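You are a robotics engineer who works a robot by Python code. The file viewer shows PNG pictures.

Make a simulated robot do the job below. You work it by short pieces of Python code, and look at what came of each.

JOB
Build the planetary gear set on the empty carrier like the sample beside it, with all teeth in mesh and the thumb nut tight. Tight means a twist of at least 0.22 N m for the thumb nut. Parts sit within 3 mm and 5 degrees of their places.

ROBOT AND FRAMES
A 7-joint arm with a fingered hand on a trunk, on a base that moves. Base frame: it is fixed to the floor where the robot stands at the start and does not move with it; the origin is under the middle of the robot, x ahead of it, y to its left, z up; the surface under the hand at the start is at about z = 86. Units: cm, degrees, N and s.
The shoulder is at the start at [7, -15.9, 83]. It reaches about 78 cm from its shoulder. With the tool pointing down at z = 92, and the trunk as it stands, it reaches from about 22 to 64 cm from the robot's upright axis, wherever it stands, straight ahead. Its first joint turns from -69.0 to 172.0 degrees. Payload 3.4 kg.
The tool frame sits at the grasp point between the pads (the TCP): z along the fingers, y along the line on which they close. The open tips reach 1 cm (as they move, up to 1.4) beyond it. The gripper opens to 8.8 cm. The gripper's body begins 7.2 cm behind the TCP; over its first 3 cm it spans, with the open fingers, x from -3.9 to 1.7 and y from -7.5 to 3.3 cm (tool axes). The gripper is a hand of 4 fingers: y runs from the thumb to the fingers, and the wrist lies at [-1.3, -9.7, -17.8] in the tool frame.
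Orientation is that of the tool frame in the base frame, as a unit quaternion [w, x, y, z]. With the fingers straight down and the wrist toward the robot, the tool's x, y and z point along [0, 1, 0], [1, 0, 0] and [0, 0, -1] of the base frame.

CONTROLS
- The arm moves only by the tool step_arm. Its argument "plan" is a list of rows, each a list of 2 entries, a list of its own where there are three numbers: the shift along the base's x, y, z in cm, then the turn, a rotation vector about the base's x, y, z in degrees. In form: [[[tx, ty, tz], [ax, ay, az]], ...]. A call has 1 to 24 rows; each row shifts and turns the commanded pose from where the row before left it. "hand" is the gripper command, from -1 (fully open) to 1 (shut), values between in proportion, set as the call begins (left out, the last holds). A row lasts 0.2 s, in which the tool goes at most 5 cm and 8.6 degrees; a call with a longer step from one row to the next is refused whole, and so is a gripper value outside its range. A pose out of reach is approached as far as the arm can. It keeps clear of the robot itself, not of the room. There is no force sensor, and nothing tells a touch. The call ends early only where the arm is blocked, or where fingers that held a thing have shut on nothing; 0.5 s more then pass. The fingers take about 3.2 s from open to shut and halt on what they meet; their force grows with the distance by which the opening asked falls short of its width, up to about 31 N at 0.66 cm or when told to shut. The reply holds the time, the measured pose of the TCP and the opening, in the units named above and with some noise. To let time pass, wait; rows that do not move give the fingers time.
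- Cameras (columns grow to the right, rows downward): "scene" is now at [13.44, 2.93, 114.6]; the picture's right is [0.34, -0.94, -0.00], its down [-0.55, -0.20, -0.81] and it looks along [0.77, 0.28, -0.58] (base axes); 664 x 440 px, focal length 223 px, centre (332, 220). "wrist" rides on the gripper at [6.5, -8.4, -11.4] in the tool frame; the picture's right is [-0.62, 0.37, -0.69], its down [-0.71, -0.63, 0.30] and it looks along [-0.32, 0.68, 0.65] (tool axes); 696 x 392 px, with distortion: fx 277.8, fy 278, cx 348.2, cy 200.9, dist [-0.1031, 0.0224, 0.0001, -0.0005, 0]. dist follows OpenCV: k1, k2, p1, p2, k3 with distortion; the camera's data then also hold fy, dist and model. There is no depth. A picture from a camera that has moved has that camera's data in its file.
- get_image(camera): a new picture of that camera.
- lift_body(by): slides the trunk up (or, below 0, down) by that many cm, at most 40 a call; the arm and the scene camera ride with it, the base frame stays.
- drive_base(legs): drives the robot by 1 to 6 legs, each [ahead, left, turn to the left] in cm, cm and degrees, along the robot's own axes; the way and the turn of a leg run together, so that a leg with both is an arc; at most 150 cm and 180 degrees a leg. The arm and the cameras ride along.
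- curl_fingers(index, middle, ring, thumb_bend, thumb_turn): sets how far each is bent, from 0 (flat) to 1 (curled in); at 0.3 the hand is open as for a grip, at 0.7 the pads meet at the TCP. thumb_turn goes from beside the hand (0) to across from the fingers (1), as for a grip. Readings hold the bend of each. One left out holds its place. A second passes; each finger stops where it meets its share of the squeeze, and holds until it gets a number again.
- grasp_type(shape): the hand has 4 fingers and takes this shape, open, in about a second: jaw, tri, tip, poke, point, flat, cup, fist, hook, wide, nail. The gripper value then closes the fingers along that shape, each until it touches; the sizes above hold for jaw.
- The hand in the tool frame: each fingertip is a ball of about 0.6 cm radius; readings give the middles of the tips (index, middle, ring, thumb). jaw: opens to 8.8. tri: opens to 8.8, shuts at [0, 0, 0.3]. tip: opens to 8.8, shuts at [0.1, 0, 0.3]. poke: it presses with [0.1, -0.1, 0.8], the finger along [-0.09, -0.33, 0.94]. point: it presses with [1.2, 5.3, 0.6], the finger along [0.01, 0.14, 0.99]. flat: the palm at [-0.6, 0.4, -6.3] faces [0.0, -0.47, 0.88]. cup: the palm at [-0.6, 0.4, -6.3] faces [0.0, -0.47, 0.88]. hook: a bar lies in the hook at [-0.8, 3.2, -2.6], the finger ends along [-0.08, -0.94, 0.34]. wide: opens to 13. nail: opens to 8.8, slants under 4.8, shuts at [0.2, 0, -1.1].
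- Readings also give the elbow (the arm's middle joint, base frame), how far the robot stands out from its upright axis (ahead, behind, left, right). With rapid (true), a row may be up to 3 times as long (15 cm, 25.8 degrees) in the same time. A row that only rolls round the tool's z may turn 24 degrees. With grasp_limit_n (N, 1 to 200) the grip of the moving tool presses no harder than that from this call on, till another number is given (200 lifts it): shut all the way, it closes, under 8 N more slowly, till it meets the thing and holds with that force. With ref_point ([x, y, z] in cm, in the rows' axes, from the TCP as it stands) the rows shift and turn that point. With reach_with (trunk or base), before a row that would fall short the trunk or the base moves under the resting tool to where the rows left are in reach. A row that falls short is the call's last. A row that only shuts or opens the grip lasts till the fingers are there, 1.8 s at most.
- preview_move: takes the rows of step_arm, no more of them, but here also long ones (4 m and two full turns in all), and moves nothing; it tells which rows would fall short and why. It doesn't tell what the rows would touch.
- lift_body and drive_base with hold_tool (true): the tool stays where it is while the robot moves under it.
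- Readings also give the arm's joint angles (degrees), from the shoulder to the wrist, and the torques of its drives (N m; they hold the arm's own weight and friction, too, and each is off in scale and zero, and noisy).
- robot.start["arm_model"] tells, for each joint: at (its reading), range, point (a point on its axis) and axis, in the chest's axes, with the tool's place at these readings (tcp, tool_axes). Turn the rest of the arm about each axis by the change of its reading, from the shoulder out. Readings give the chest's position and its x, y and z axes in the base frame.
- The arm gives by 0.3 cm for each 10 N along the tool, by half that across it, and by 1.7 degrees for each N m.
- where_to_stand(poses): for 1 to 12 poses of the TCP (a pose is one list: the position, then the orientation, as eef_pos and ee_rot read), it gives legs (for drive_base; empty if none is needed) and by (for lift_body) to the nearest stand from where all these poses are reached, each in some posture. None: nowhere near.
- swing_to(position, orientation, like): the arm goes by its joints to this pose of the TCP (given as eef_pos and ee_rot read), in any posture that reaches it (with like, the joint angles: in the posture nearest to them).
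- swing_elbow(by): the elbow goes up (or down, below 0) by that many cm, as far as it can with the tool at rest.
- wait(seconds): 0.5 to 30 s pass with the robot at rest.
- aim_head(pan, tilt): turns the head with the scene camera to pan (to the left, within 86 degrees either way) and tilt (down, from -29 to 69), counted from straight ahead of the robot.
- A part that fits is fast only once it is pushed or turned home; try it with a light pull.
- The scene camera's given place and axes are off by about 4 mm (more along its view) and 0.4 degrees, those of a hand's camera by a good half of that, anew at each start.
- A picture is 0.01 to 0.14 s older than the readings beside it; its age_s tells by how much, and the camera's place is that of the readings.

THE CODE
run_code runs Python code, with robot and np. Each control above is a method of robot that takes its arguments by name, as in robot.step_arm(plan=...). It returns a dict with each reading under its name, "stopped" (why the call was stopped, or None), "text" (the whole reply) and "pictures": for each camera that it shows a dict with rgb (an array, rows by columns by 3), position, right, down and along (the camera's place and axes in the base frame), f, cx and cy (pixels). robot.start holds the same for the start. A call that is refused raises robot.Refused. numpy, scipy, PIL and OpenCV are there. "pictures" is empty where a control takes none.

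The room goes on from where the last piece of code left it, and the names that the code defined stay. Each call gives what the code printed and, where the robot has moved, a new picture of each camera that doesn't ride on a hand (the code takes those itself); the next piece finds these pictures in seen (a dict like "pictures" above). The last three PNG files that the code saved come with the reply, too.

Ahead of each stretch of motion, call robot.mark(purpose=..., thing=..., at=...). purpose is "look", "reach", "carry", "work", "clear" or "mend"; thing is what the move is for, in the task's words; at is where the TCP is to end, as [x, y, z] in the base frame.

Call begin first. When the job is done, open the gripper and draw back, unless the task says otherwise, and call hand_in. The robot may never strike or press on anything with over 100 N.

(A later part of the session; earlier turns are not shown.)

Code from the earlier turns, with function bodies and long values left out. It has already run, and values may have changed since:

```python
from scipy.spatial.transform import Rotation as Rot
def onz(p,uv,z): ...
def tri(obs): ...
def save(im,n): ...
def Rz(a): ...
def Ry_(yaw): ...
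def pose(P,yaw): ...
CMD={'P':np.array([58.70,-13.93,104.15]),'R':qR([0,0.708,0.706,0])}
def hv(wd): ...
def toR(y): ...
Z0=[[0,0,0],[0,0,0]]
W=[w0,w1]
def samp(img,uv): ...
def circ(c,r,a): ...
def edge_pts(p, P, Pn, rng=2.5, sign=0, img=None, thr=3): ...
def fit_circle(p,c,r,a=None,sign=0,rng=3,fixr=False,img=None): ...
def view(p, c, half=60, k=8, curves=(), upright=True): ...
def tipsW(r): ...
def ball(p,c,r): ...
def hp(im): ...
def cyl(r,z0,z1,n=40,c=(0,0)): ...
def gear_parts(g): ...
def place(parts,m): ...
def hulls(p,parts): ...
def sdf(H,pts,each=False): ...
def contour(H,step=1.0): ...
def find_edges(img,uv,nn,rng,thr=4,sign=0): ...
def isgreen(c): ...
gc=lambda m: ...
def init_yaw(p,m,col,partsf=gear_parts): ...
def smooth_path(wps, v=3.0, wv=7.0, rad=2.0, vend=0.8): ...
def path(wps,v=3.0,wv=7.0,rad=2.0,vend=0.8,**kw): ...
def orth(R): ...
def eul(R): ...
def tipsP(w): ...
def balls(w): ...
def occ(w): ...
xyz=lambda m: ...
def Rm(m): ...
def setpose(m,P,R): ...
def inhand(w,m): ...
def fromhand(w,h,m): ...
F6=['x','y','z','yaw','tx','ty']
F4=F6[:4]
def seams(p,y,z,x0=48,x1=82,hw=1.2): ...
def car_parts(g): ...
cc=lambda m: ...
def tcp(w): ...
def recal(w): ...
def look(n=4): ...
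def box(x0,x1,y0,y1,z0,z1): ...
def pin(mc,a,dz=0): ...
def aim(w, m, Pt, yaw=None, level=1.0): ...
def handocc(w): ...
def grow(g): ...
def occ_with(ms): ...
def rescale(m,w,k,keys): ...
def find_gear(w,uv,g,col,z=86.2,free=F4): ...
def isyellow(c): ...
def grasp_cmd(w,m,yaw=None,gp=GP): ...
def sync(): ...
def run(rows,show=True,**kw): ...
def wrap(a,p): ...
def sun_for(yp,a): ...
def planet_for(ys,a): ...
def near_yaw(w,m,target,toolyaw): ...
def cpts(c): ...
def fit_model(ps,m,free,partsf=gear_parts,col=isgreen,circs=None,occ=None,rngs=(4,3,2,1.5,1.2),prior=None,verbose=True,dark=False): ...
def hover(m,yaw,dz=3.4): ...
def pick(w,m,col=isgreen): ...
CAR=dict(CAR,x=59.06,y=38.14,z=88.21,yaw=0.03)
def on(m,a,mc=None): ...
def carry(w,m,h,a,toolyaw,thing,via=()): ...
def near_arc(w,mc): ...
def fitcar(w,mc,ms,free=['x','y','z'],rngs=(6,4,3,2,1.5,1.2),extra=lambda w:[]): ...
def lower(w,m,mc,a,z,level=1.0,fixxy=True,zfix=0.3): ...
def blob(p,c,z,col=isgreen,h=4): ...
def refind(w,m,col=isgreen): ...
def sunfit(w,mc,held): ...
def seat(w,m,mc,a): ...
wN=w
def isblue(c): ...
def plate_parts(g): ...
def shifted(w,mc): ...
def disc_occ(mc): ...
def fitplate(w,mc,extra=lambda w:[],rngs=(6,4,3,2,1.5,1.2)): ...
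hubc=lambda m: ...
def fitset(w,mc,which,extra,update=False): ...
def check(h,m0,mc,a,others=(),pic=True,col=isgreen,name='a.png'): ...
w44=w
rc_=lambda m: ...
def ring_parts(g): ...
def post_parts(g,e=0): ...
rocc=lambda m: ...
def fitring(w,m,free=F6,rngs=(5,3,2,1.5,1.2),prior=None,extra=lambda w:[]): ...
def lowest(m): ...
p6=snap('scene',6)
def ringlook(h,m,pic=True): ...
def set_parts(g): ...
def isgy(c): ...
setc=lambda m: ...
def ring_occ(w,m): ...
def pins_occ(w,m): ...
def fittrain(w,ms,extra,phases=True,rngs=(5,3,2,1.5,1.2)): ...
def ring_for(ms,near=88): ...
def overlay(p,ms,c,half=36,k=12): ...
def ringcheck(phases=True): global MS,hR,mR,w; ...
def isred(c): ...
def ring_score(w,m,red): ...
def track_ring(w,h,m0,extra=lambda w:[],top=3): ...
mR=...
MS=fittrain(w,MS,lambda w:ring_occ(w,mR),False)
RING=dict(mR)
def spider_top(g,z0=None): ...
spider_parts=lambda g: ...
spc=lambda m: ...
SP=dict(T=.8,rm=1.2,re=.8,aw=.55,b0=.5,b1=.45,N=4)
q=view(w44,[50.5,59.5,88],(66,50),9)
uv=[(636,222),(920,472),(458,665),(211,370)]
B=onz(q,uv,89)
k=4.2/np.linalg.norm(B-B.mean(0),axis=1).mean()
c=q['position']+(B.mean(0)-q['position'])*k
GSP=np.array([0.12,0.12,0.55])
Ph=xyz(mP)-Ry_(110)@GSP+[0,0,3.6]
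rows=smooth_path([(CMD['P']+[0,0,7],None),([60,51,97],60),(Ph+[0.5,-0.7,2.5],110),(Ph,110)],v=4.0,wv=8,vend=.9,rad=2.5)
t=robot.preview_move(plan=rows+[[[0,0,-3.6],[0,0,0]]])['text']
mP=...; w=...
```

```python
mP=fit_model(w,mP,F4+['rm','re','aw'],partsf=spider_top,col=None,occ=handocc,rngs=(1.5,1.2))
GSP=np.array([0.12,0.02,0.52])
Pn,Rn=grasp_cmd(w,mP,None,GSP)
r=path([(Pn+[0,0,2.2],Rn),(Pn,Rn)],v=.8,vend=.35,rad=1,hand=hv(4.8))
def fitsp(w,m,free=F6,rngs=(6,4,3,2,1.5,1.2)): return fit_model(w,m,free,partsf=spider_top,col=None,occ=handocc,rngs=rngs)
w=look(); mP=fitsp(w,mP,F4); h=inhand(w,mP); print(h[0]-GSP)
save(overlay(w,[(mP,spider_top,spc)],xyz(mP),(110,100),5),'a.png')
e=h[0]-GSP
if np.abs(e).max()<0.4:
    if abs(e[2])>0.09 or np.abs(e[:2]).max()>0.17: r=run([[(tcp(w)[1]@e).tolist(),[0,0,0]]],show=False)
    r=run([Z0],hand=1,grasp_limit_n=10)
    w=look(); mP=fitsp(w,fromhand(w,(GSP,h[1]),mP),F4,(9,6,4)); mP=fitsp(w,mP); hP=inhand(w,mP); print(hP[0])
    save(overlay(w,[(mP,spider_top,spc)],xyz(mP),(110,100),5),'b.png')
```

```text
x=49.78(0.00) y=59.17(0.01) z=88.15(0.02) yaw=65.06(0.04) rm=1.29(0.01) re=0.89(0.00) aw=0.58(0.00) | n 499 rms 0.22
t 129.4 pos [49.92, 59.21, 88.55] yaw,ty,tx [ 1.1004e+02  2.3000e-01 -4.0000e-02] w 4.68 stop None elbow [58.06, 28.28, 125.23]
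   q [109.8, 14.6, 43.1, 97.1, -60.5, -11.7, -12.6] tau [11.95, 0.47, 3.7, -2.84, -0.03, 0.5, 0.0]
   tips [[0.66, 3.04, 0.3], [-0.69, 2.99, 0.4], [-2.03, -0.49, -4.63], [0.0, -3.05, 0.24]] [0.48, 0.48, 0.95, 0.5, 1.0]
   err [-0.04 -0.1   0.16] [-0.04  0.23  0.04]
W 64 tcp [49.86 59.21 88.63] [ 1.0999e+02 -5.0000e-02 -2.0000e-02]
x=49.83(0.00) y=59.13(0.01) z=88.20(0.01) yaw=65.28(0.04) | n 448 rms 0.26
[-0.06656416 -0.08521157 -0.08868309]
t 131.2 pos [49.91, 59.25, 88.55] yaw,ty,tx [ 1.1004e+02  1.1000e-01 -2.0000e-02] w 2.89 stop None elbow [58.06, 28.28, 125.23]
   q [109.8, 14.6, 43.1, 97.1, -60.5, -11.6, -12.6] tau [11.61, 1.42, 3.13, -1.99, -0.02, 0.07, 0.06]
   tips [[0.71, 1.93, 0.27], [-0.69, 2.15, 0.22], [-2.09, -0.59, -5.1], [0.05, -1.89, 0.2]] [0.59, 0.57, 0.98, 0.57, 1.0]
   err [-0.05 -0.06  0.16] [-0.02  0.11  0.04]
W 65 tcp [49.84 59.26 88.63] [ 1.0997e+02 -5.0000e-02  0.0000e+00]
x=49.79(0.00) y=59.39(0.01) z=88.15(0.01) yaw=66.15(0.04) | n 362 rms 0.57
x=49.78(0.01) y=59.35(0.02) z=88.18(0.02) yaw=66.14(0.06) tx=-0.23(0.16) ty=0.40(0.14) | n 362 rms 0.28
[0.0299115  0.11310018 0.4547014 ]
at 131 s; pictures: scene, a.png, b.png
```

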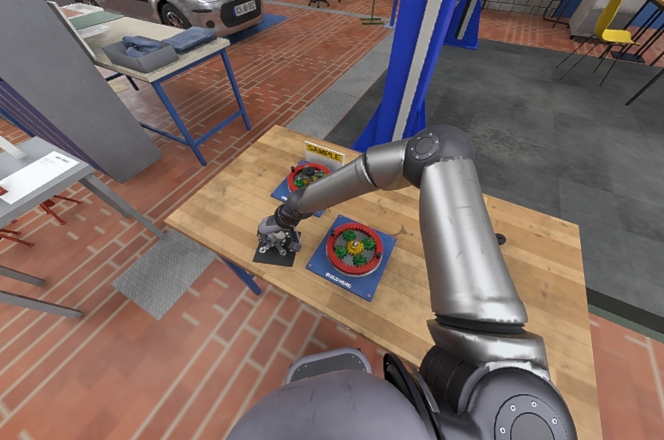

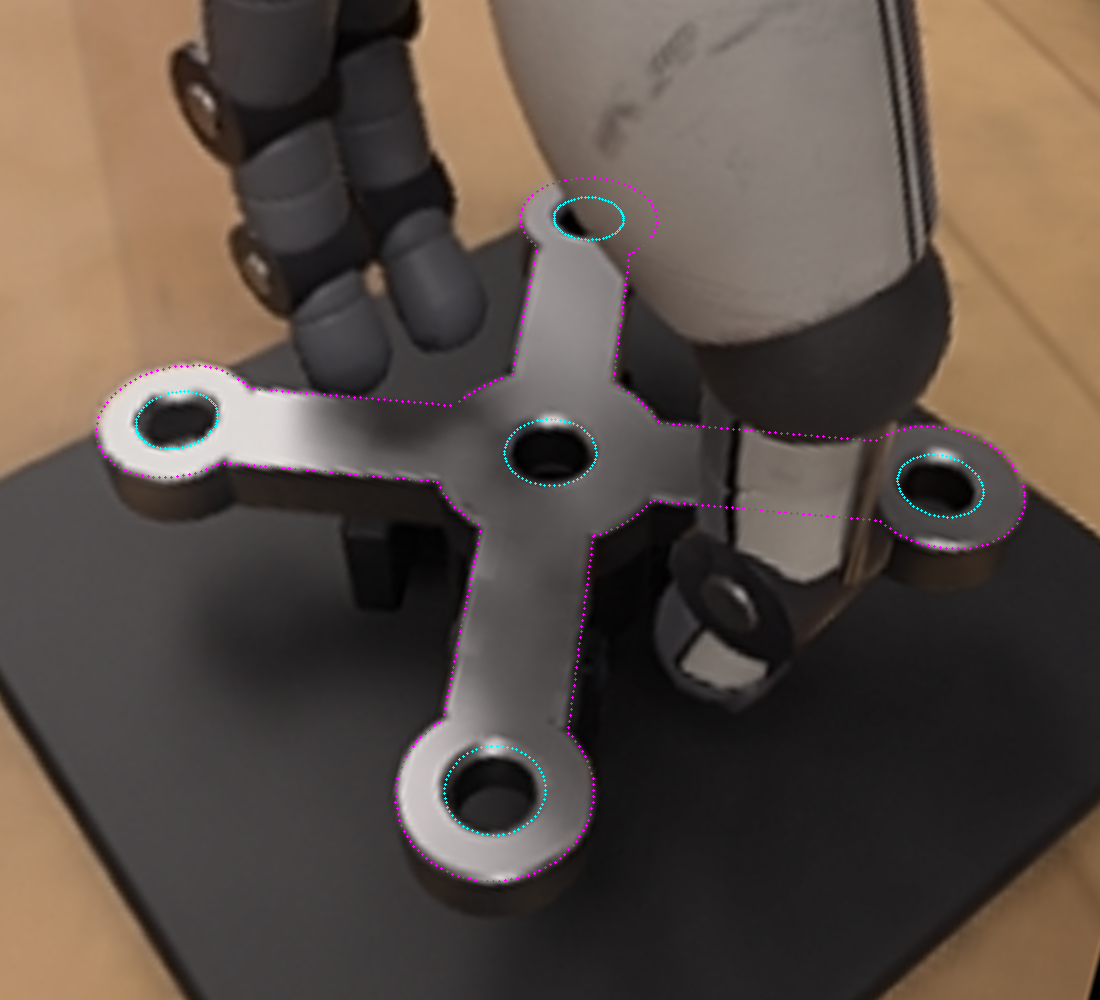

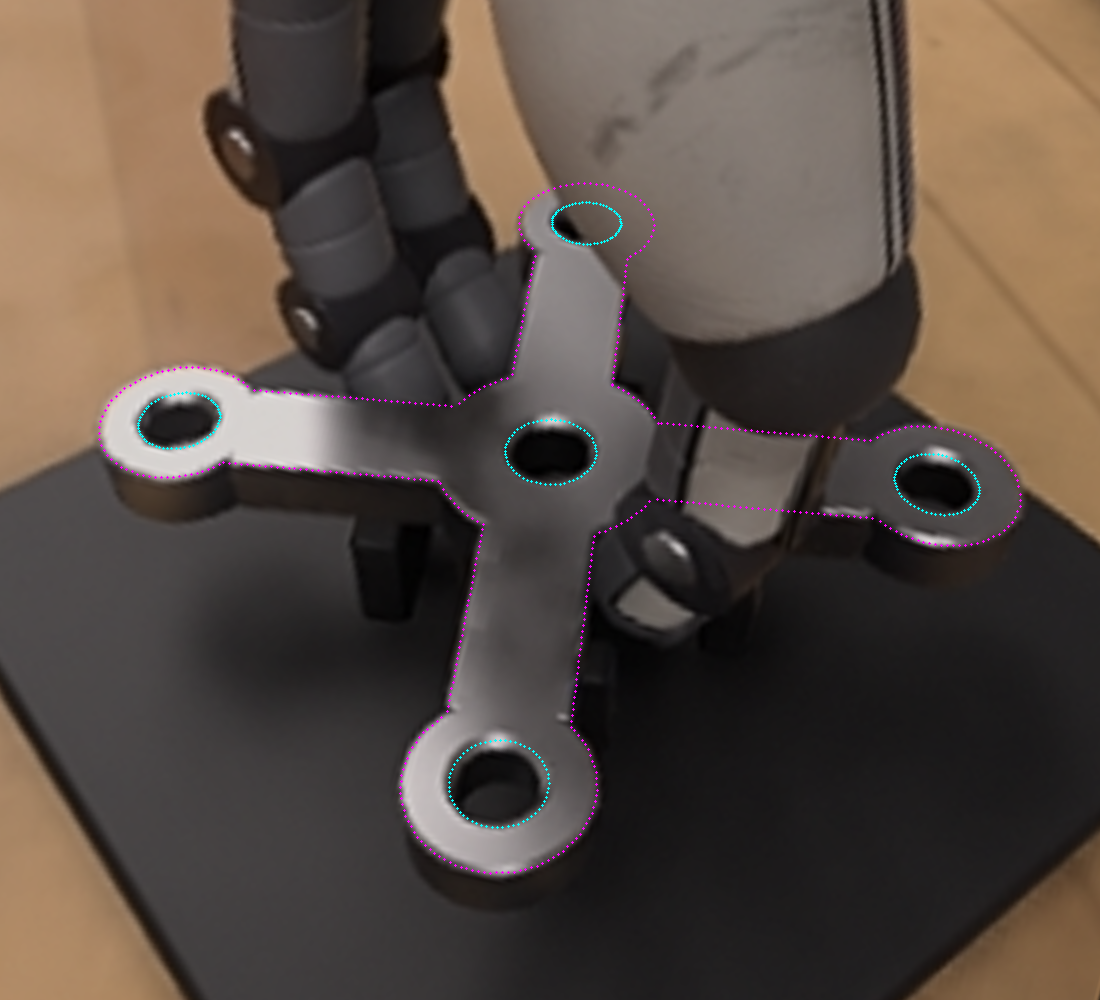

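```python
robot.mark(purpose='carry',thing='spider (carrier top)',at=[59.1,38.0,91.4])
r=path([(CMD['P']+[0,0,2.2],None)],v=.8,vend=.4,grasp_limit_n=13,hand=1)
w=look(); mP=fitsp(w,fromhand(w,hP,mP)); h2=inhand(w,mP); print(h2[0]-hP[0]); hP=h2
save(overlay(w,[(mP,spider_top,spc)],xyz(mP),(110,100),5),'a.png')
def sp_occ(w,m): return hulls(w,place(spider_top(dict(m,rm=m['rm']+.1,re=m['re']+.1,aw=m['aw']+.1),-.05),m))
if np.hypot(mP['tx'],mP['ty'])<5 and mP['_rms']<0.31 and mP['z']>90:
    Pn,Rn=aim(w,mP,xyz(CAR)+[0,0,5.3],45.03); print(Pn,eul(Rn))
    rows=smooth_path([(np.r_[CMD['P'][:2]+[1,-2],95.2],None),(np.r_[Pn[:2],95.2],Rn),(Pn,Rn)],v=3,vend=.6,rad=2.5)
    t=robot.preview_move(plan=rows)['text'];print(len(rows),t[:100])
    if t.startswith('every'):
        r=run(rows)
        w=look(6); mP=fitsp(w,fromhand(w,hP,mP)); h2=inhand(w,mP); print(h2[0]-hP[0])
        MS=fittrain(w,dict(MS,x=59.05,y=38.15,z=88.2),lambda w:sp_occ(w,mP)+ring_occ(w,on(RING,None))); print(xyz(mP)-xyz(MS))
        save(overlay(w,[(mP,spider_top,spc),(MS,set_parts,setc)],xyz(mP)-[0,0,2],(130,115),4.5),'b.png')
```

```text
t 132.5 pos [49.8, 59.3, 90.78] yaw,ty,tx [ 1.1004e+02  1.1000e-01 -2.0000e-02] w 2.63 stop None elbow [58.4, 27.73, 126.17]
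   q [112.5, 15.8, 44.5, 98.7, -59.3, -13.9, -12.6] tau [12.88, 1.19, 4.34, -1.82, 0.12, 0.35, -0.04]
   tips [[0.75, 1.69, 0.3], [-0.73, 1.99, 0.25], [-2.12, -0.37, -5.5], [0.05, -1.88, 0.25]] [0.6, 0.58, 1.0, 0.58, 1.0]
   err [-0.16 -0.01  0.19] [-0.02  0.11  0.04]
W 66 tcp [49.75 59.26 90.77] [ 1.0988e+02  6.0000e-02 -7.0000e-02]
x=49.70(0.01) y=59.27(0.02) z=90.32(0.02) yaw=66.27(0.06) tx=-0.24(0.17) ty=0.92(0.14) | n 356 rms 0.31
[ 0.01041304 -0.0856592   0.0049561 ]
[59.30529465 38.16288221 93.78775165] [88.76 -0.94 -0.11]
13 every row is in reach
fingertips at the last pose, as now bent (base frame): [[58.6, 39.8, 93.6], [6
t 135.5 pos [59.11, 37.99, 93.99] yaw,ty,tx [89.08 -0.69  0.22] w 2.61 stop None elbow [56.42, 9.55, 134.29]
   q [148.6, 41.7, 3.5, 130.2, -68.3, -1.5, -7.0] tau [7.66, -4.34, 2.47, -2.5, -0.14, 0.5, -0.05]
   tips [[0.68, 1.86, 0.33], [-0.73, 1.99, 0.25], [-2.17, -0.23, -5.55], [0.05, -1.88, 0.25]] [0.59, 0.57, 1.0, 0.58, 1.0]
   err [-0.2  -0.17  0.2 ] [0.33 0.25 0.33]
W 67 tcp [59.16 38.08 93.88] [ 8.904e+01 -7.300e-01  8.000e-02]
x=59.17(0.01) y=38.31(0.02) z=93.18(0.02) yaw=44.20(0.06) tx=0.78(0.18) ty=-2.52(0.17) | n 342 rms 0.27
[-0.0427379   0.20741646  0.23729411]
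x=59.02(0.00) y=38.29(0.01) z=88.13(0.01) ys=49.93(0.17) y45=23.61(2.00) y135=22.72(0.20) y225=22.81(0.15) y315=22.26(0.22) | n 519 rms 0.25
[0.15062301 0.01752778 5.05142082]
at 135 s; pictures: scene, a.png, b.png
```

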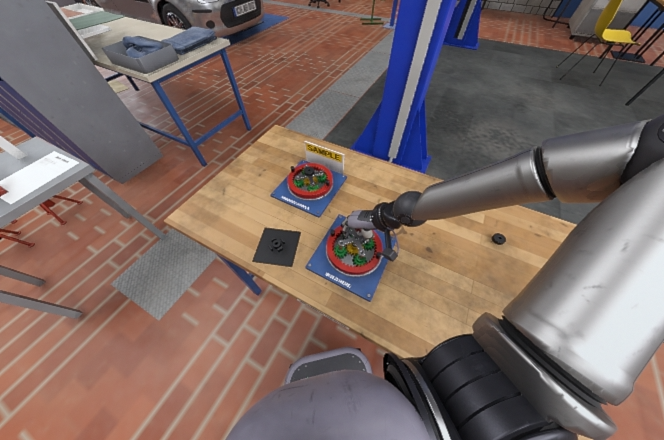

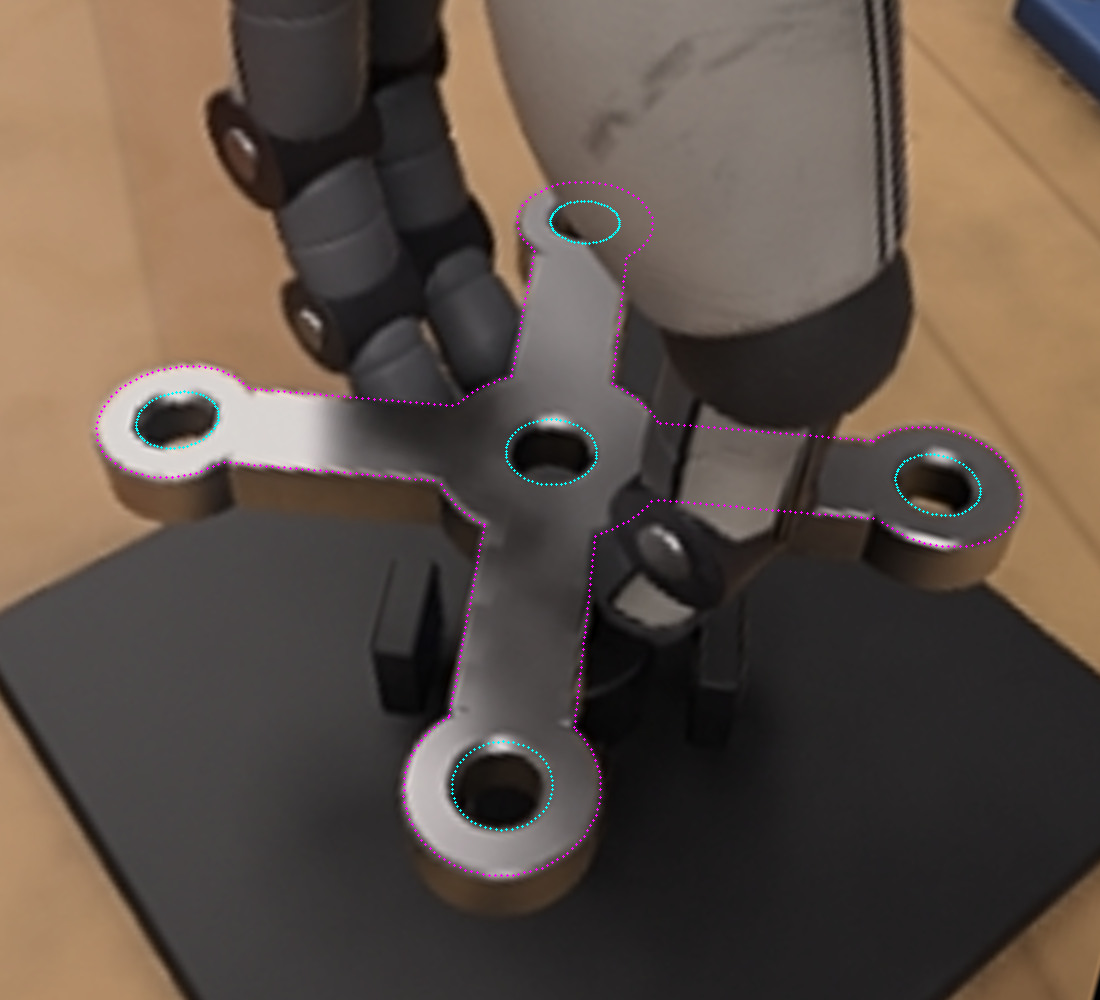

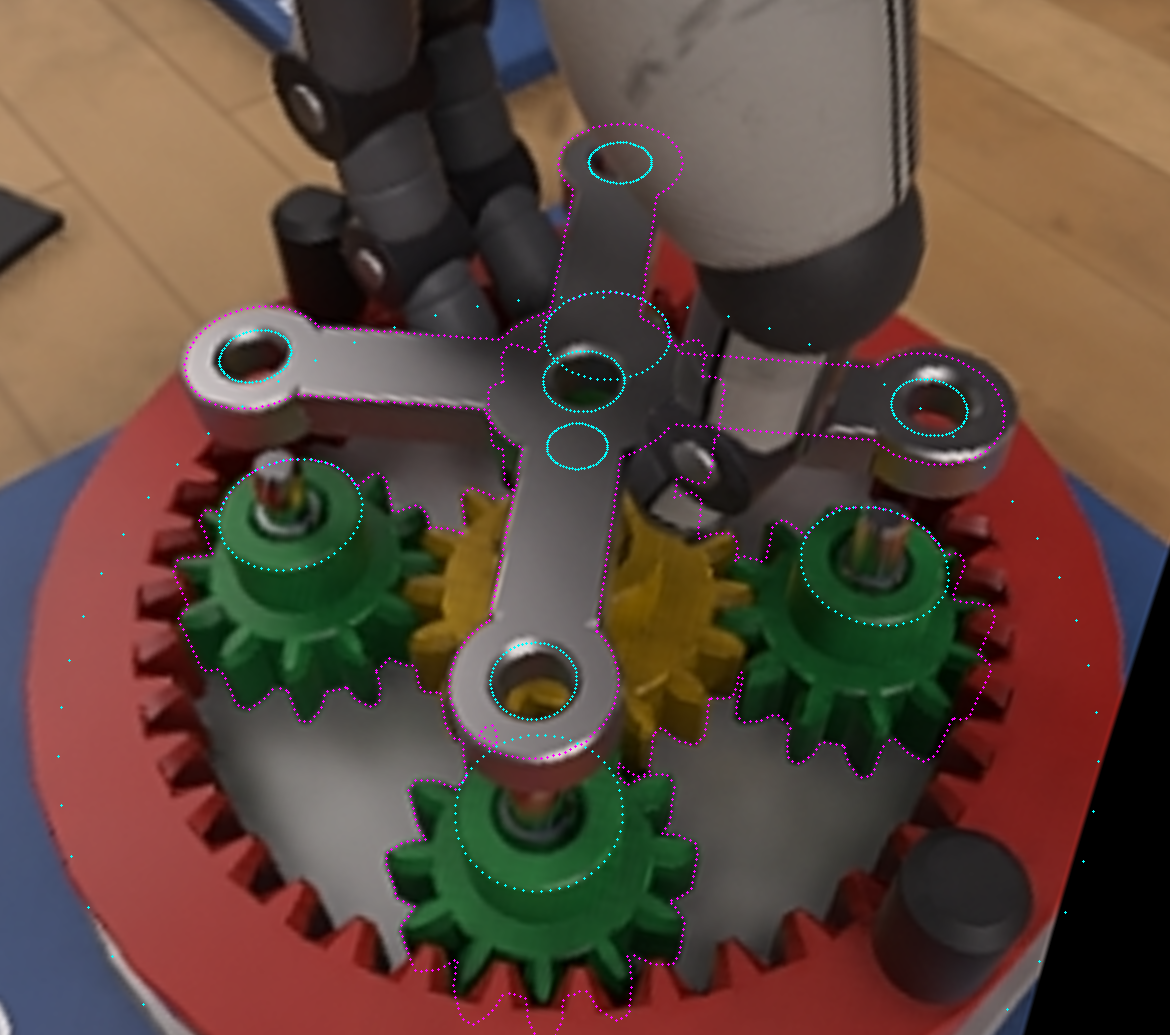

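```python
SP={k:mP[k] for k in SP}
endc=lambda m:[(m['b1'],m['T']-m['dh'],tuple((Rz(a)@[4.2,0,0])[:2])) for a in(0,90,180,270)]+[(m['b0'],m['T']-m['dh'])]
m63=fitsp(W[63],dict(mP,x=49.78,y=59.17,z=88.15,yaw=65.06,tx=0,ty=0),F4,(2,1.2))
ims=[]
for q in(W[66],w):
    m=fromhand(q,hP,mP); row=[]
    for a in(90,180,270,None):
        c=xyz(m)+Rm(m)@(Rz(a or 0)@[4.2 if a else 0,0,.8]); row.append(overlay(q,[(m,spider_top,spc),(m,spider_parts,None)],c,26,6))
    ims.append(np.hstack(row))
save(np.vstack(ims),'a.png')
m0=fromhand(w,hP,mP); print(xyz(m0),m0['yaw'],m0['tx'],m0['ty'])
m1=fit_model(w,m0,F6,partsf=spider_parts,col=None,occ=handocc,rngs=(2,1.5,1.2))
m2=fit_model(w,m0,F6,partsf=spider_top,col=None,occ=handocc,rngs=(1.5,1.5,1.2))
```

```text
x=49.78(0.00) y=59.17(0.01) z=88.15(0.01) yaw=65.06(0.04) | n 499 rms 0.22
[59.12565396 38.10419126 93.41786035] 45.43734711101194 0.22744184727198286 0.12869161842773202
x=59.09(0.01) y=38.11(0.01) z=93.47(0.01) yaw=44.23(0.06) tx=-0.94(0.14) ty=-2.49(0.17) | n 326 rms 0.29
x=59.12(0.01) y=38.18(0.02) z=93.33(0.02) yaw=44.37(0.06) tx=0.19(0.19) ty=-2.24(0.16) | n 285 rms 0.28
at 135 s; pictures: a.png
```

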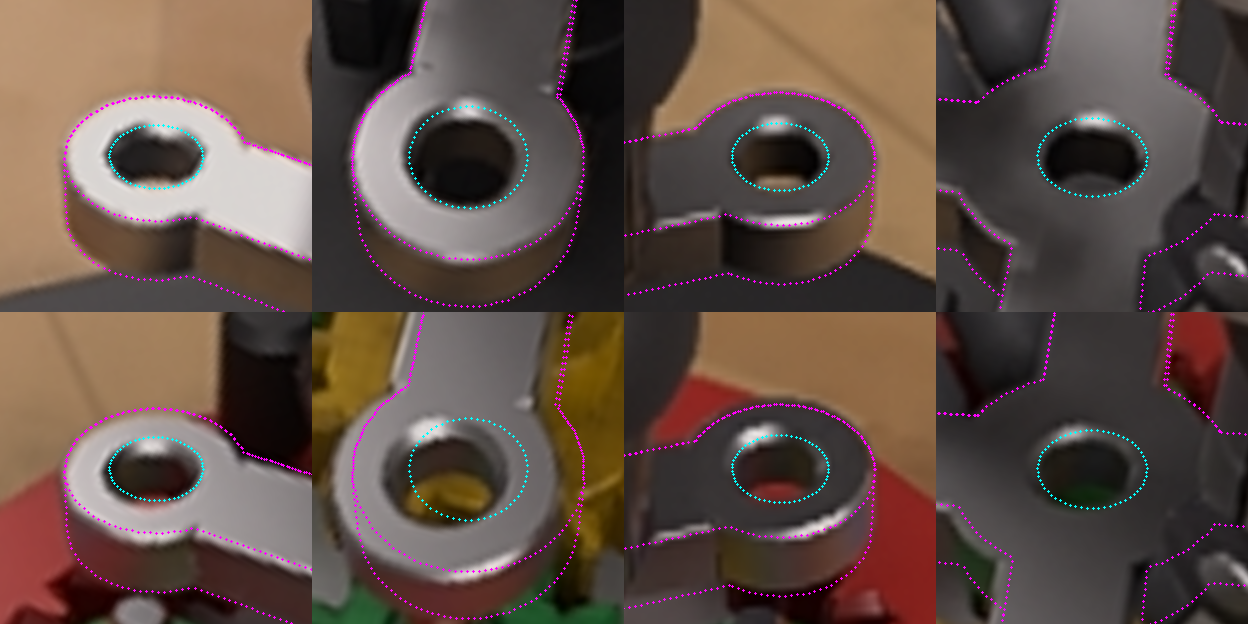

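```python
def fitsp(w,m,free=F6,rngs=(4,3,2,1.5,1.2),**k): return fit_model(w,m,free,partsf=spider_parts,col=None,occ=handocc,rngs=rngs,**k)
mm=fitsp(W[66],fromhand(W[66],hP,mP),F6,(2,1.5,1.2))
mm=fitsp(w,m1,F6+['T','re','aw'],(2,1.5,1.2),prior=dict(T=.03,re=.02,aw=.02))
ims=[]
for m in(m1,mm):
    row=[]
    for a in(90,180,270,None):
        c=xyz(m)+Rm(m)@(Rz(a or 0)@[4.2 if a else 0,0,.8]); row.append(overlay(w,[(m,spider_parts,spc)],c,26,6))
    ims.append(np.hstack(row)); print(xyz(m)-xyz(MS))
save(np.vstack(ims),'a.png')
mr=fitring(w,on(RING,None,MS),F6,extra=lambda w:sp_occ(w,mm)); print('ring',xyz(mr)-xyz(MS))
```

```text
x=49.71(0.00) y=59.27(0.01) z=90.36(0.01) yaw=66.11(0.05) tx=-0.27(0.14) ty=0.47(0.13) | n 363 rms 0.26
x=59.07(0.01) y=38.10(0.01) z=93.52(0.02) yaw=44.04(0.07) tx=-0.58(0.15) ty=-2.76(0.17) T=0.75(0.01) re=0.88(0.01) aw=0.58(0.00) | n 350 rms 0.28
[ 0.06193968 -0.18068081  5.33572874]
[ 0.04093312 -0.19561113  5.38586411]
x=59.00(0.00) y=38.34(0.00) z=88.14(0.01) yaw=88.27(0.04) tx=-0.13(0.07) ty=-0.05(0.07) | n 752 rms 0.24
ring [-0.0231168   0.04537941  0.00955063]
at 135 s; pictures: a.png
```

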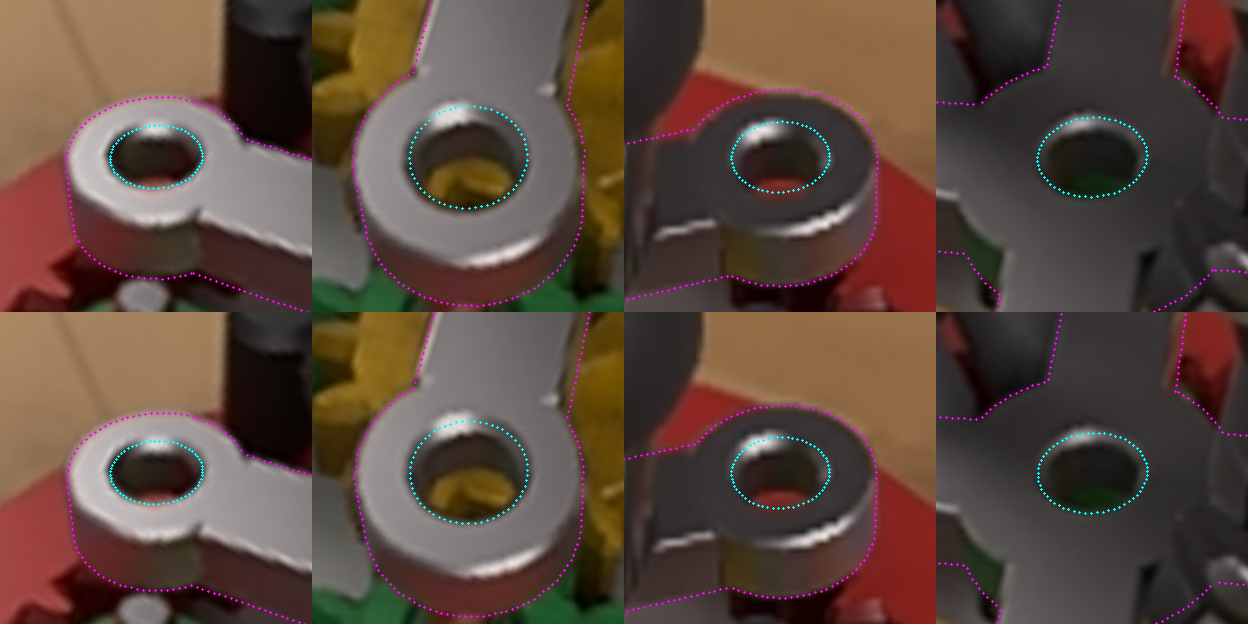

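```python
mP=fitsp(w,dict(mm,T=0.78),F6,(1.5,1.2)); hP=inhand(w,mP); RING=dict(RING,yaw=mr['yaw'])
def spcheck():
    global w,mP,hP,MS
    w=look(6); mP=fitsp(w,fromhand(w,hP,mP),F6,(3,2,1.5,1.2)); h2=inhand(w,mP); print('slip',(h2[0]-hP[0]).round(2),np.degrees(Rot.from_matrix(h2[1]@hP[1].T).as_rotvec()).round(1)); hP=h2
    MS=fittrain(w,MS,lambda w:sp_occ(w,mP)+ring_occ(w,on(RING,None,MS)),False); print('off',(xyz(mP)-xyz(MS)).round(3))
    save(overlay(w,[(mP,spider_parts,spc),(MS,lambda g:[cyl(.01,0,0,4)],setc)],xyz(mP)-[0,0,1],(120,105),5),'a.png')
Pn,Rn=aim(w,mP,xyz(MS)+[0,0.01,4.9],45.03)
r=path([(Pn,Rn)],v=.25,wv=1,vend=.12)
spcheck()
```

```text
x=59.07(0.01) y=38.11(0.01) z=93.49(0.01) yaw=44.08(0.07) tx=-0.68(0.14) ty=-2.77(0.17) | n 350 rms 0.29
t 136.9 pos [59.08, 38.37, 93.52] yaw,ty,tx [89.65  1.6   0.69] w 2.6 stop None elbow [57.65, 7.28, 131.36]
   q [145.2, 49.5, 8.4, 127.9, -68.2, -8.1, -10.5] tau [8.58, -4.54, 2.97, -1.78, 0.02, 0.51, 0.05]
   tips [[0.68, 1.86, 0.33], [-0.73, 1.99, 0.25], [-2.17, -0.23, -5.55], [0.09, -1.9, 0.22]] [0.59, 0.57, 1.0, 0.58, 1.0]
   err [-0.19  0.01  0.2 ] [ 0.15 -0.24 -0.05]
W 68 tcp [59.2  38.23 93.42] [89.55  1.6   0.61]
x=59.07(0.01) y=38.28(0.01) z=93.02(0.01) yaw=43.49(0.06) tx=0.02(0.12) ty=-0.68(0.17) | n 350 rms 0.25
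slip [0.03 0.01 0.02] [-0.2 -0.2  1.1]
x=59.03(0.00) y=38.16(0.01) z=88.15(0.01) | n 492 rms 0.26
off [0.036 0.115 4.861]
at 137 s; pictures: scene, a.png
```

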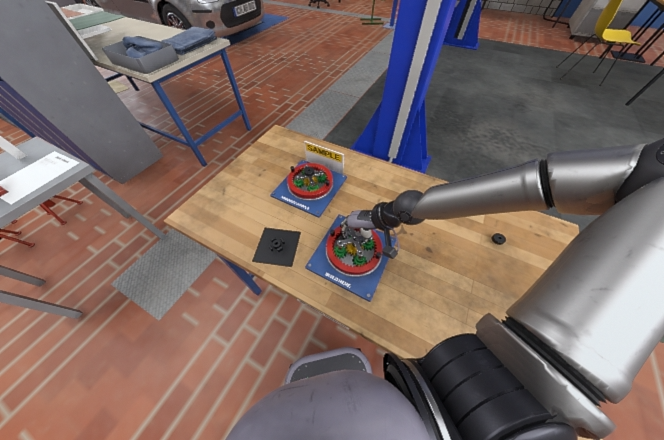

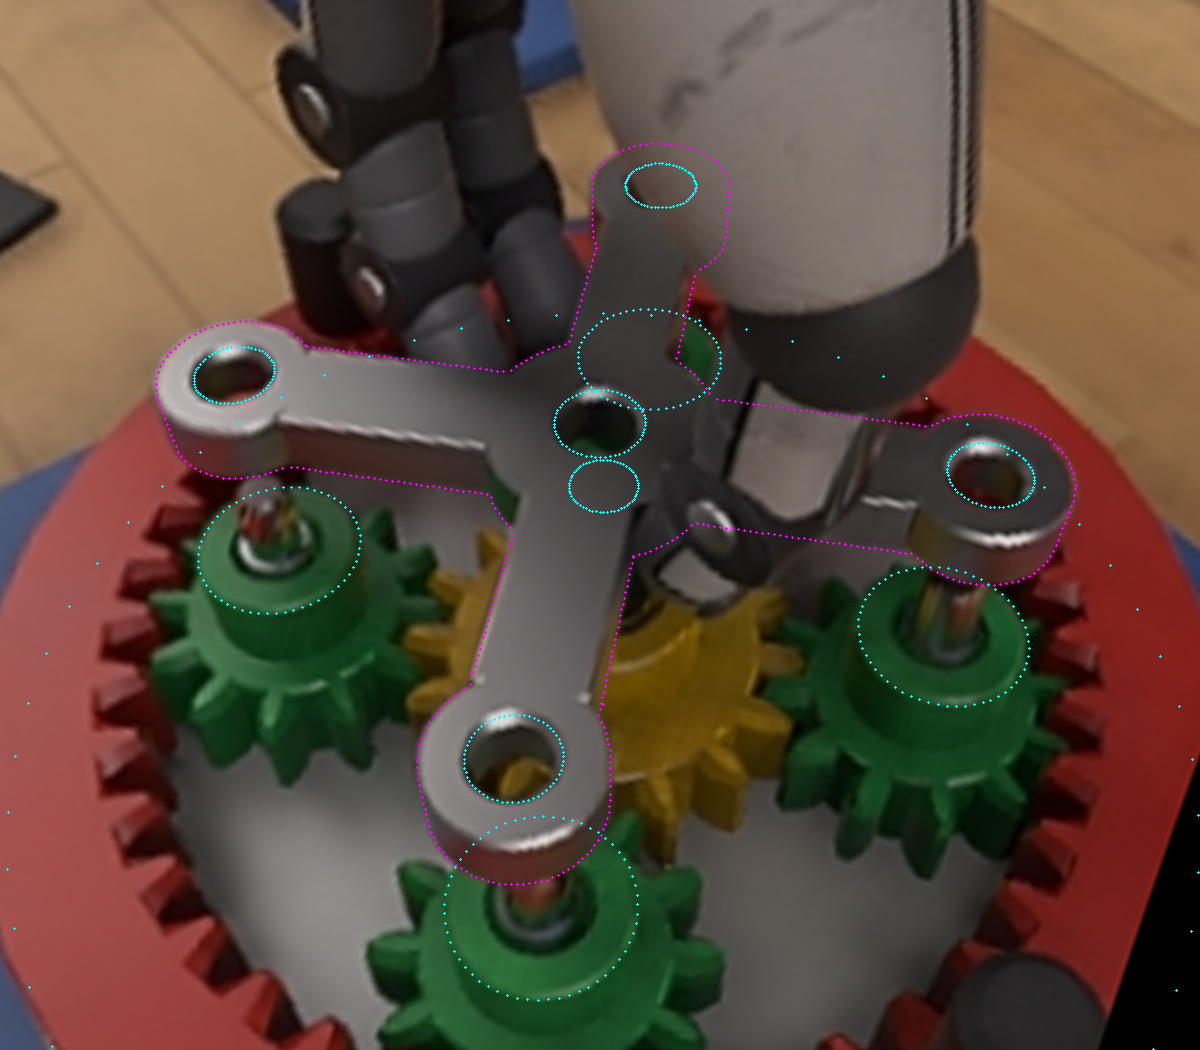

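```python
Pn,Rn=aim(w,mP,xyz(MS)+[0,0.02,3.98],45.03,level=.5)
r=path([(Pn+[0,0,.75],Rn),(Pn,Rn)],v=.22,wv=.8,vend=.11,rad=.1)
spcheck()
```

```text
t 139.0 pos [59.23, 38.09, 92.64] yaw,ty,tx [91.25  2.3   0.43] w 2.66 stop None elbow [58.23, 6.75, 129.6]
   q [142.0, 53.0, 11.2, 126.5, -67.9, -11.0, -14.5] tau [8.06, -4.72, 3.74, -2.09, -0.04, 0.36, 0.06]
   tips [[0.68, 1.86, 0.33], [-0.73, 1.99, 0.25], [-2.17, -0.23, -5.55], [0.09, -1.9, 0.22]] [0.59, 0.57, 1.0, 0.57, 1.0]
   err [-0.01 -0.18  0.2 ] [-0.03  0.1   0.02]
W 69 tcp [59.1  38.08 92.54] [91.32  2.25  0.35]
x=58.96(0.01) y=38.11(0.01) z=92.16(0.01) yaw=45.41(0.06) tx=-0.33(0.13) ty=-0.02(0.17) | n 348 rms 0.26
slip [ 0.   -0.01 -0.02] [ 0.2  0.  -0.1]
x=58.94(0.00) y=38.14(0.01) z=88.16(0.01) | n 462 rms 0.24
off [ 0.022 -0.031  4.006]
at 139 s; pictures: scene, a.png
```

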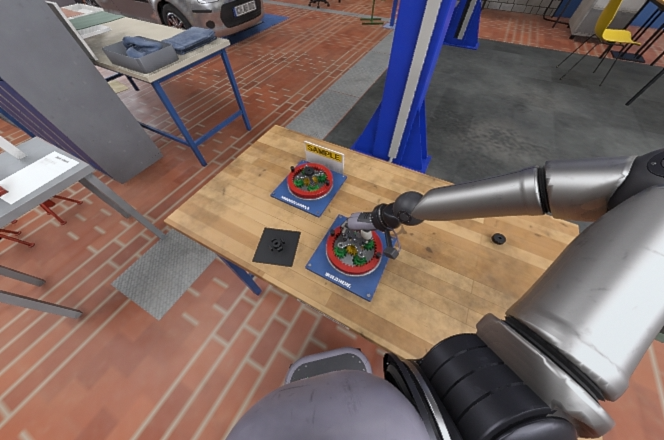

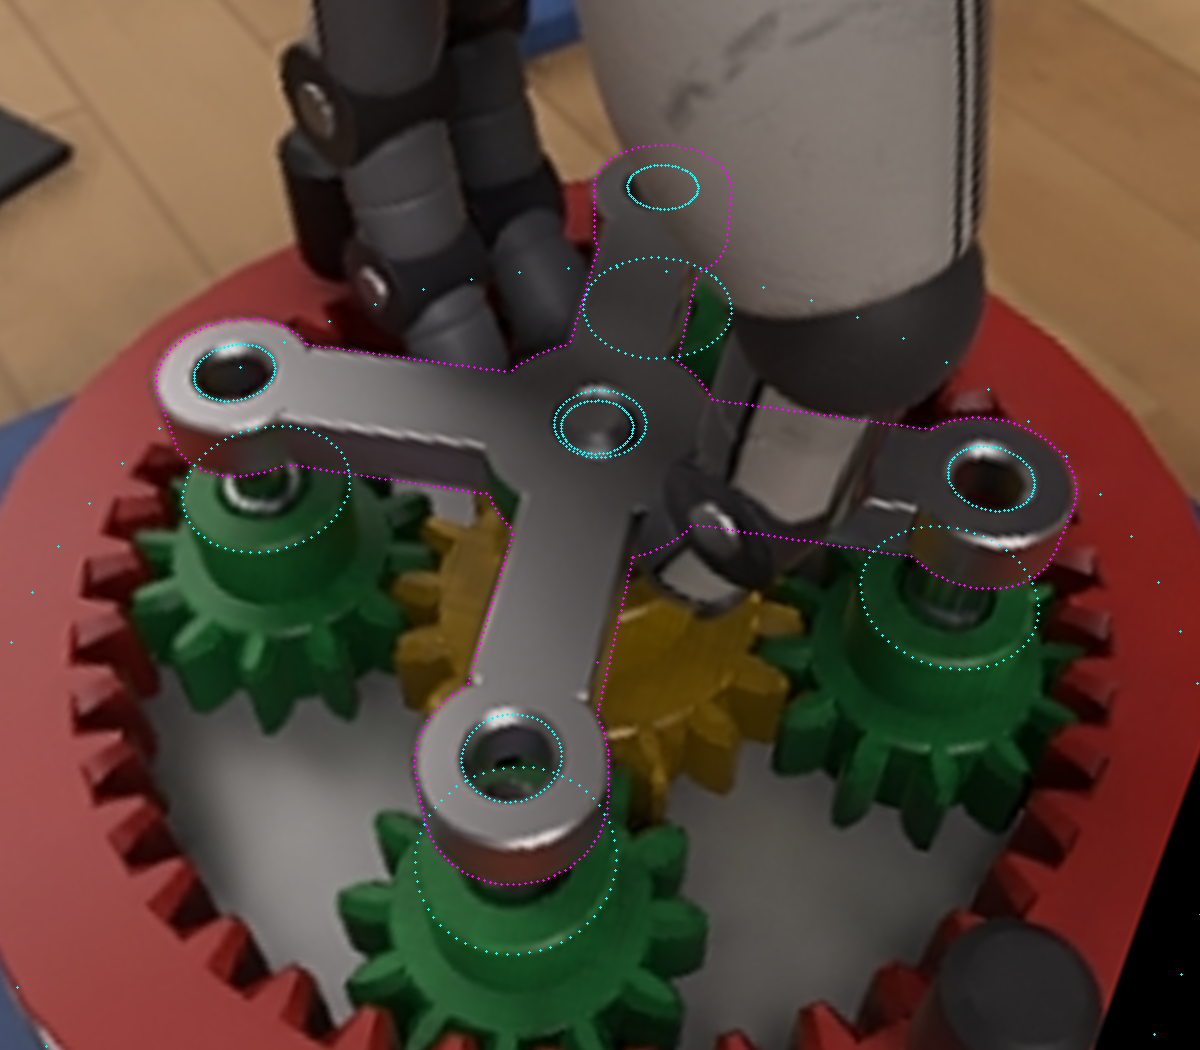

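```python
P=CMD['P']+[-0.02,0.02,0]; R=Rz(-.3)@CMD['R']
r=path([(P-[0,0,.15],R),(P-[0,0,1.22],R)],v=.25,wv=.8,vend=.12,rad=.1)
spcheck()
```

```text
t 141.5 pos [59.1, 38.33, 91.36] yaw,ty,tx [91.25  2.18  0.43] w 2.66 stop None elbow [58.72, 7.85, 129.41]
   q [139.3, 51.1, 10.9, 125.7, -68.7, -7.8, -14.0] tau [7.14, -4.2, 2.6, -1.44, -0.08, 0.2, -0.02]
   tips [[0.66, 1.77, 0.35], [-0.73, 1.99, 0.25], [-2.17, -0.23, -5.55], [0.04, -1.89, 0.24]] [0.6, 0.58, 1.0, 0.57, 1.0]
   err [-0.12  0.04  0.14] [-0.03 -0.01  0.32]
W 70 tcp [59.21 38.21 91.24] [91.38  2.02  0.4 ]
x=59.10(0.01) y=38.21(0.01) z=90.92(0.01) yaw=45.20(0.06) tx=-0.24(0.13) ty=-0.41(0.16) | n 350 rms 0.26
slip [-0.02 -0.03 -0.06] [-0.1 -0.2  0.3]
x=59.12(0.00) y=38.18(0.01) z=88.07(0.01) | n 428 rms 0.25
off [-0.021  0.031  2.841]
at 141 s; pictures: scene, a.png
```

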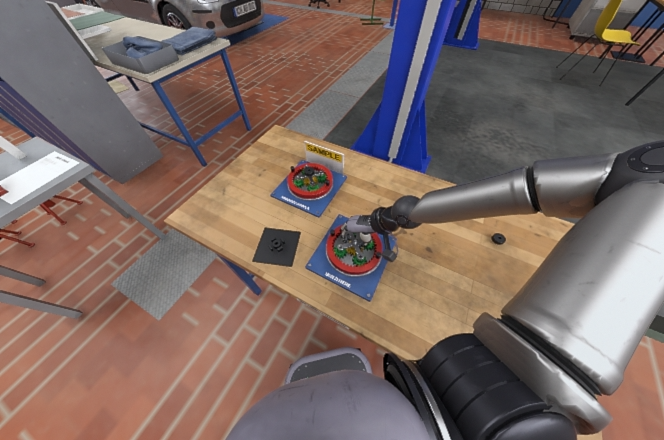

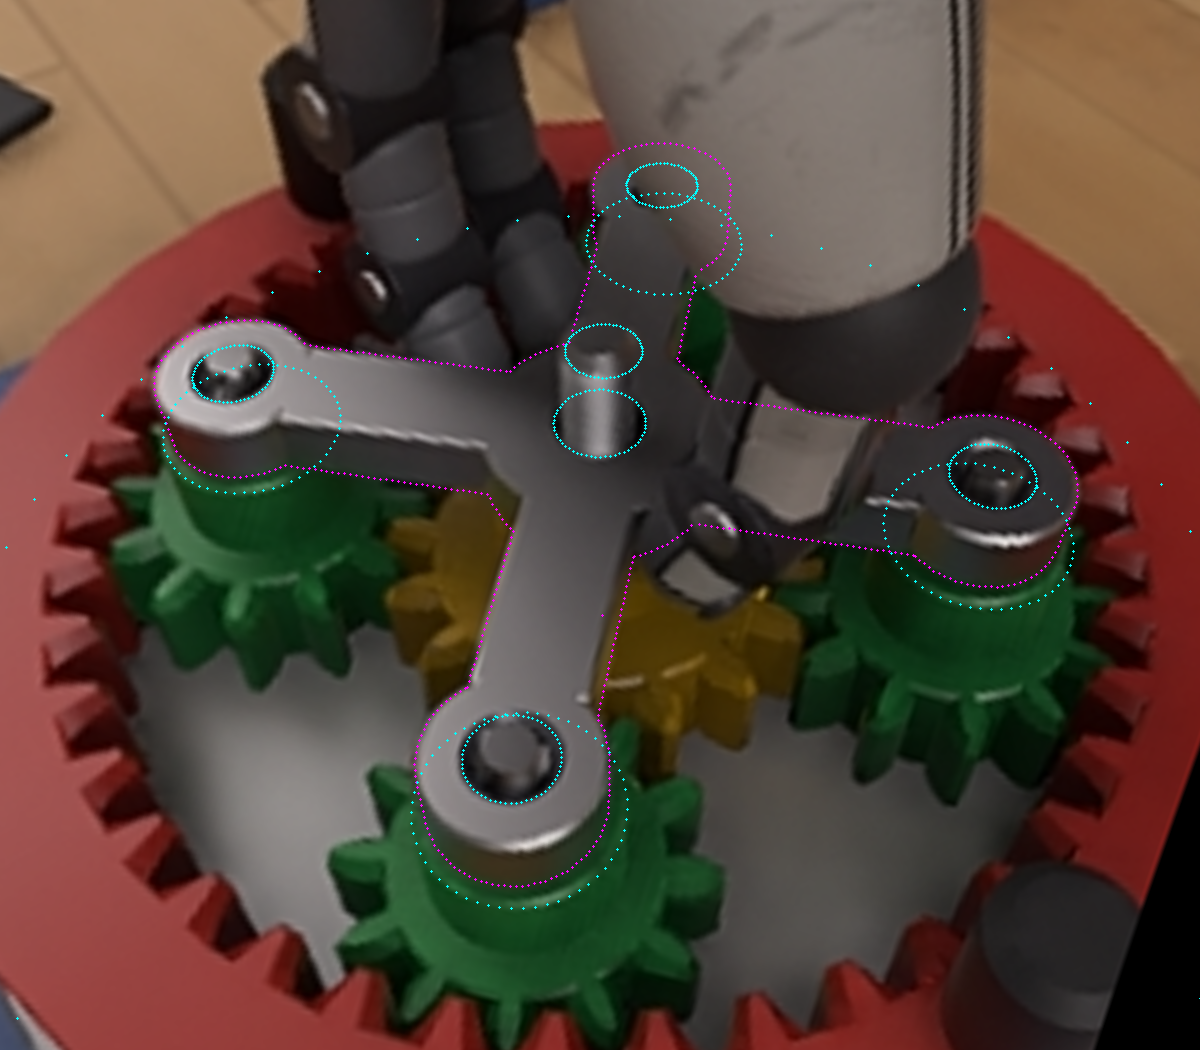

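```python
robot.mark(purpose='clear',thing='spider (carrier top)',at=(CMD['P']+[0,0,5]).tolist())
r=run([Z0],hand=hv(4.5))
spcheck(); SPI=dict(mP); SPOFF=xyz(mP)-xyz(MS)
def nut_parts(g): return [cyl(g['rk'],g['hk'],g['H'],48),cyl(g['rn'],0,g['hk'],24)]
knob=lambda g:nut_parts(g)[:1]
nc=lambda m:[(m['rb'],m['H']),(m['rk']-.04,m['H'])]
NU=dict(rk=1.8,hk=1.0,H=2.3,rn=.85,rb=.42,N=1)
X,res=tri([(wN,(92.7,105)),(W[1],(262,67.5))]); print(X,res)
X2,res=tri([(wN,(92.7,105)),(p6,(498.5,237.5))]); print(X2,res)
mN=dict(NU,x=X[0],y=X[1],z=X[2]-2.3,yaw=0,tx=0,ty=0)
mN=fit_model([wN,W[1],W[3]],mN,['x','y','z','rk','hk'],partsf=knob,col=None,dark=True,rngs=(4,3,2,1.5))
save(np.hstack([overlay(wN,[(mN,nut_parts,nc)],xyz(mN)+[0,0,1.3],40,6),overlay(W[1],[(mN,nut_parts,nc)],xyz(mN)+[0,0,1.3],16,15)]),'b.png')
q1=view(W[10],[78,64,90],(80,62),8); q2=view(w44,[76.4,63.3,91],(70,45),9)
ms_=fit_model([W[10],w44],dict(RING,x=76.1,y=63.0,z=88.2,yaw=90,tx=0,ty=0),['x','y','z'],partsf=lambda g:[cyl(g['Ro'],0,g['Hr'],72)],col=isred,occ=handocc,rngs=(4,3,2,1.5))
mn_=fit_model([W[10],w44],dict(mN,x=ms_['x'],y=ms_['y'],z=ms_['z']+3.6),['z','rk'],partsf=knob,col=None,dark=True,occ=handocc,rngs=(4,3,2,1.5)); print('sample nut top over disc',mn_['z']+mn_['H']-ms_['z'])
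msp=dict(SPI,x=ms_['x'],y=ms_['y'],z=ms_['z']+2.8,tx=0,ty=0)
save(np.hstack([overlay(q,[(mn_,nut_parts,nc),(msp,spider_top,None)],xyz(mn_),(36,30),9) for q in(W[10],w44)]),'c.png')
```

```text
t 143.1 pos [59.32, 38.19, 91.23] yaw,ty,tx [91.25  2.18  0.43] w 4.5 stop None elbow [58.72, 7.85, 129.41]
   q [139.1, 51.0, 10.9, 125.6, -68.7, -7.7, -13.9] tau [8.17, -3.75, 3.28, -1.15, -0.1, 0.35, -0.04]
   tips [[0.64, 2.77, 0.31], [-0.71, 2.81, 0.22], [-2.14, -0.6, -4.7], [0.02, -2.97, 0.24]] [0.5, 0.5, 0.95, 0.5, 1.0]
   err [ 0.1  -0.1   0.01] [-0.03 -0.01  0.32]
W 71 tcp [59.13 38.19 91.08] [91.33  2.24  0.25]
x=58.97(0.01) y=38.17(0.01) z=90.88(0.01) yaw=45.45(0.06) tx=-0.03(0.14) ty=-0.42(0.17) | n 361 rms 0.27
slip [ 0.06 -0.02 -0.13] [-0.3 -0.2 -0.3]
x=58.98(0.00) y=38.16(0.01) z=88.04(0.01) | n 377 rms 0.23
off [-0.013  0.012  2.843]
[82.59795493  0.76659324 88.60593553] [array([0.1, 0.1]), array([-0., -0.])]
[83.18203609  1.07329783 87.96236208] [array([ 0.7, -4.3]), array([0. , 0.7])]
x=82.74(0.02) y=0.84(0.01) z=86.03(0.04) rk=1.71(0.01) hk=1.17(0.02) | n 353 rms 0.29
x=76.02(0.01) y=62.93(0.02) z=88.22(0.02) | n 404 rms 0.33
z=91.52(0.01) rk=2.11(0.01) | n 140 rms 0.38
sample nut top over disc 5.5939983649935385
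at 143 s; pictures: scene, a.png, b.png, c.png
```

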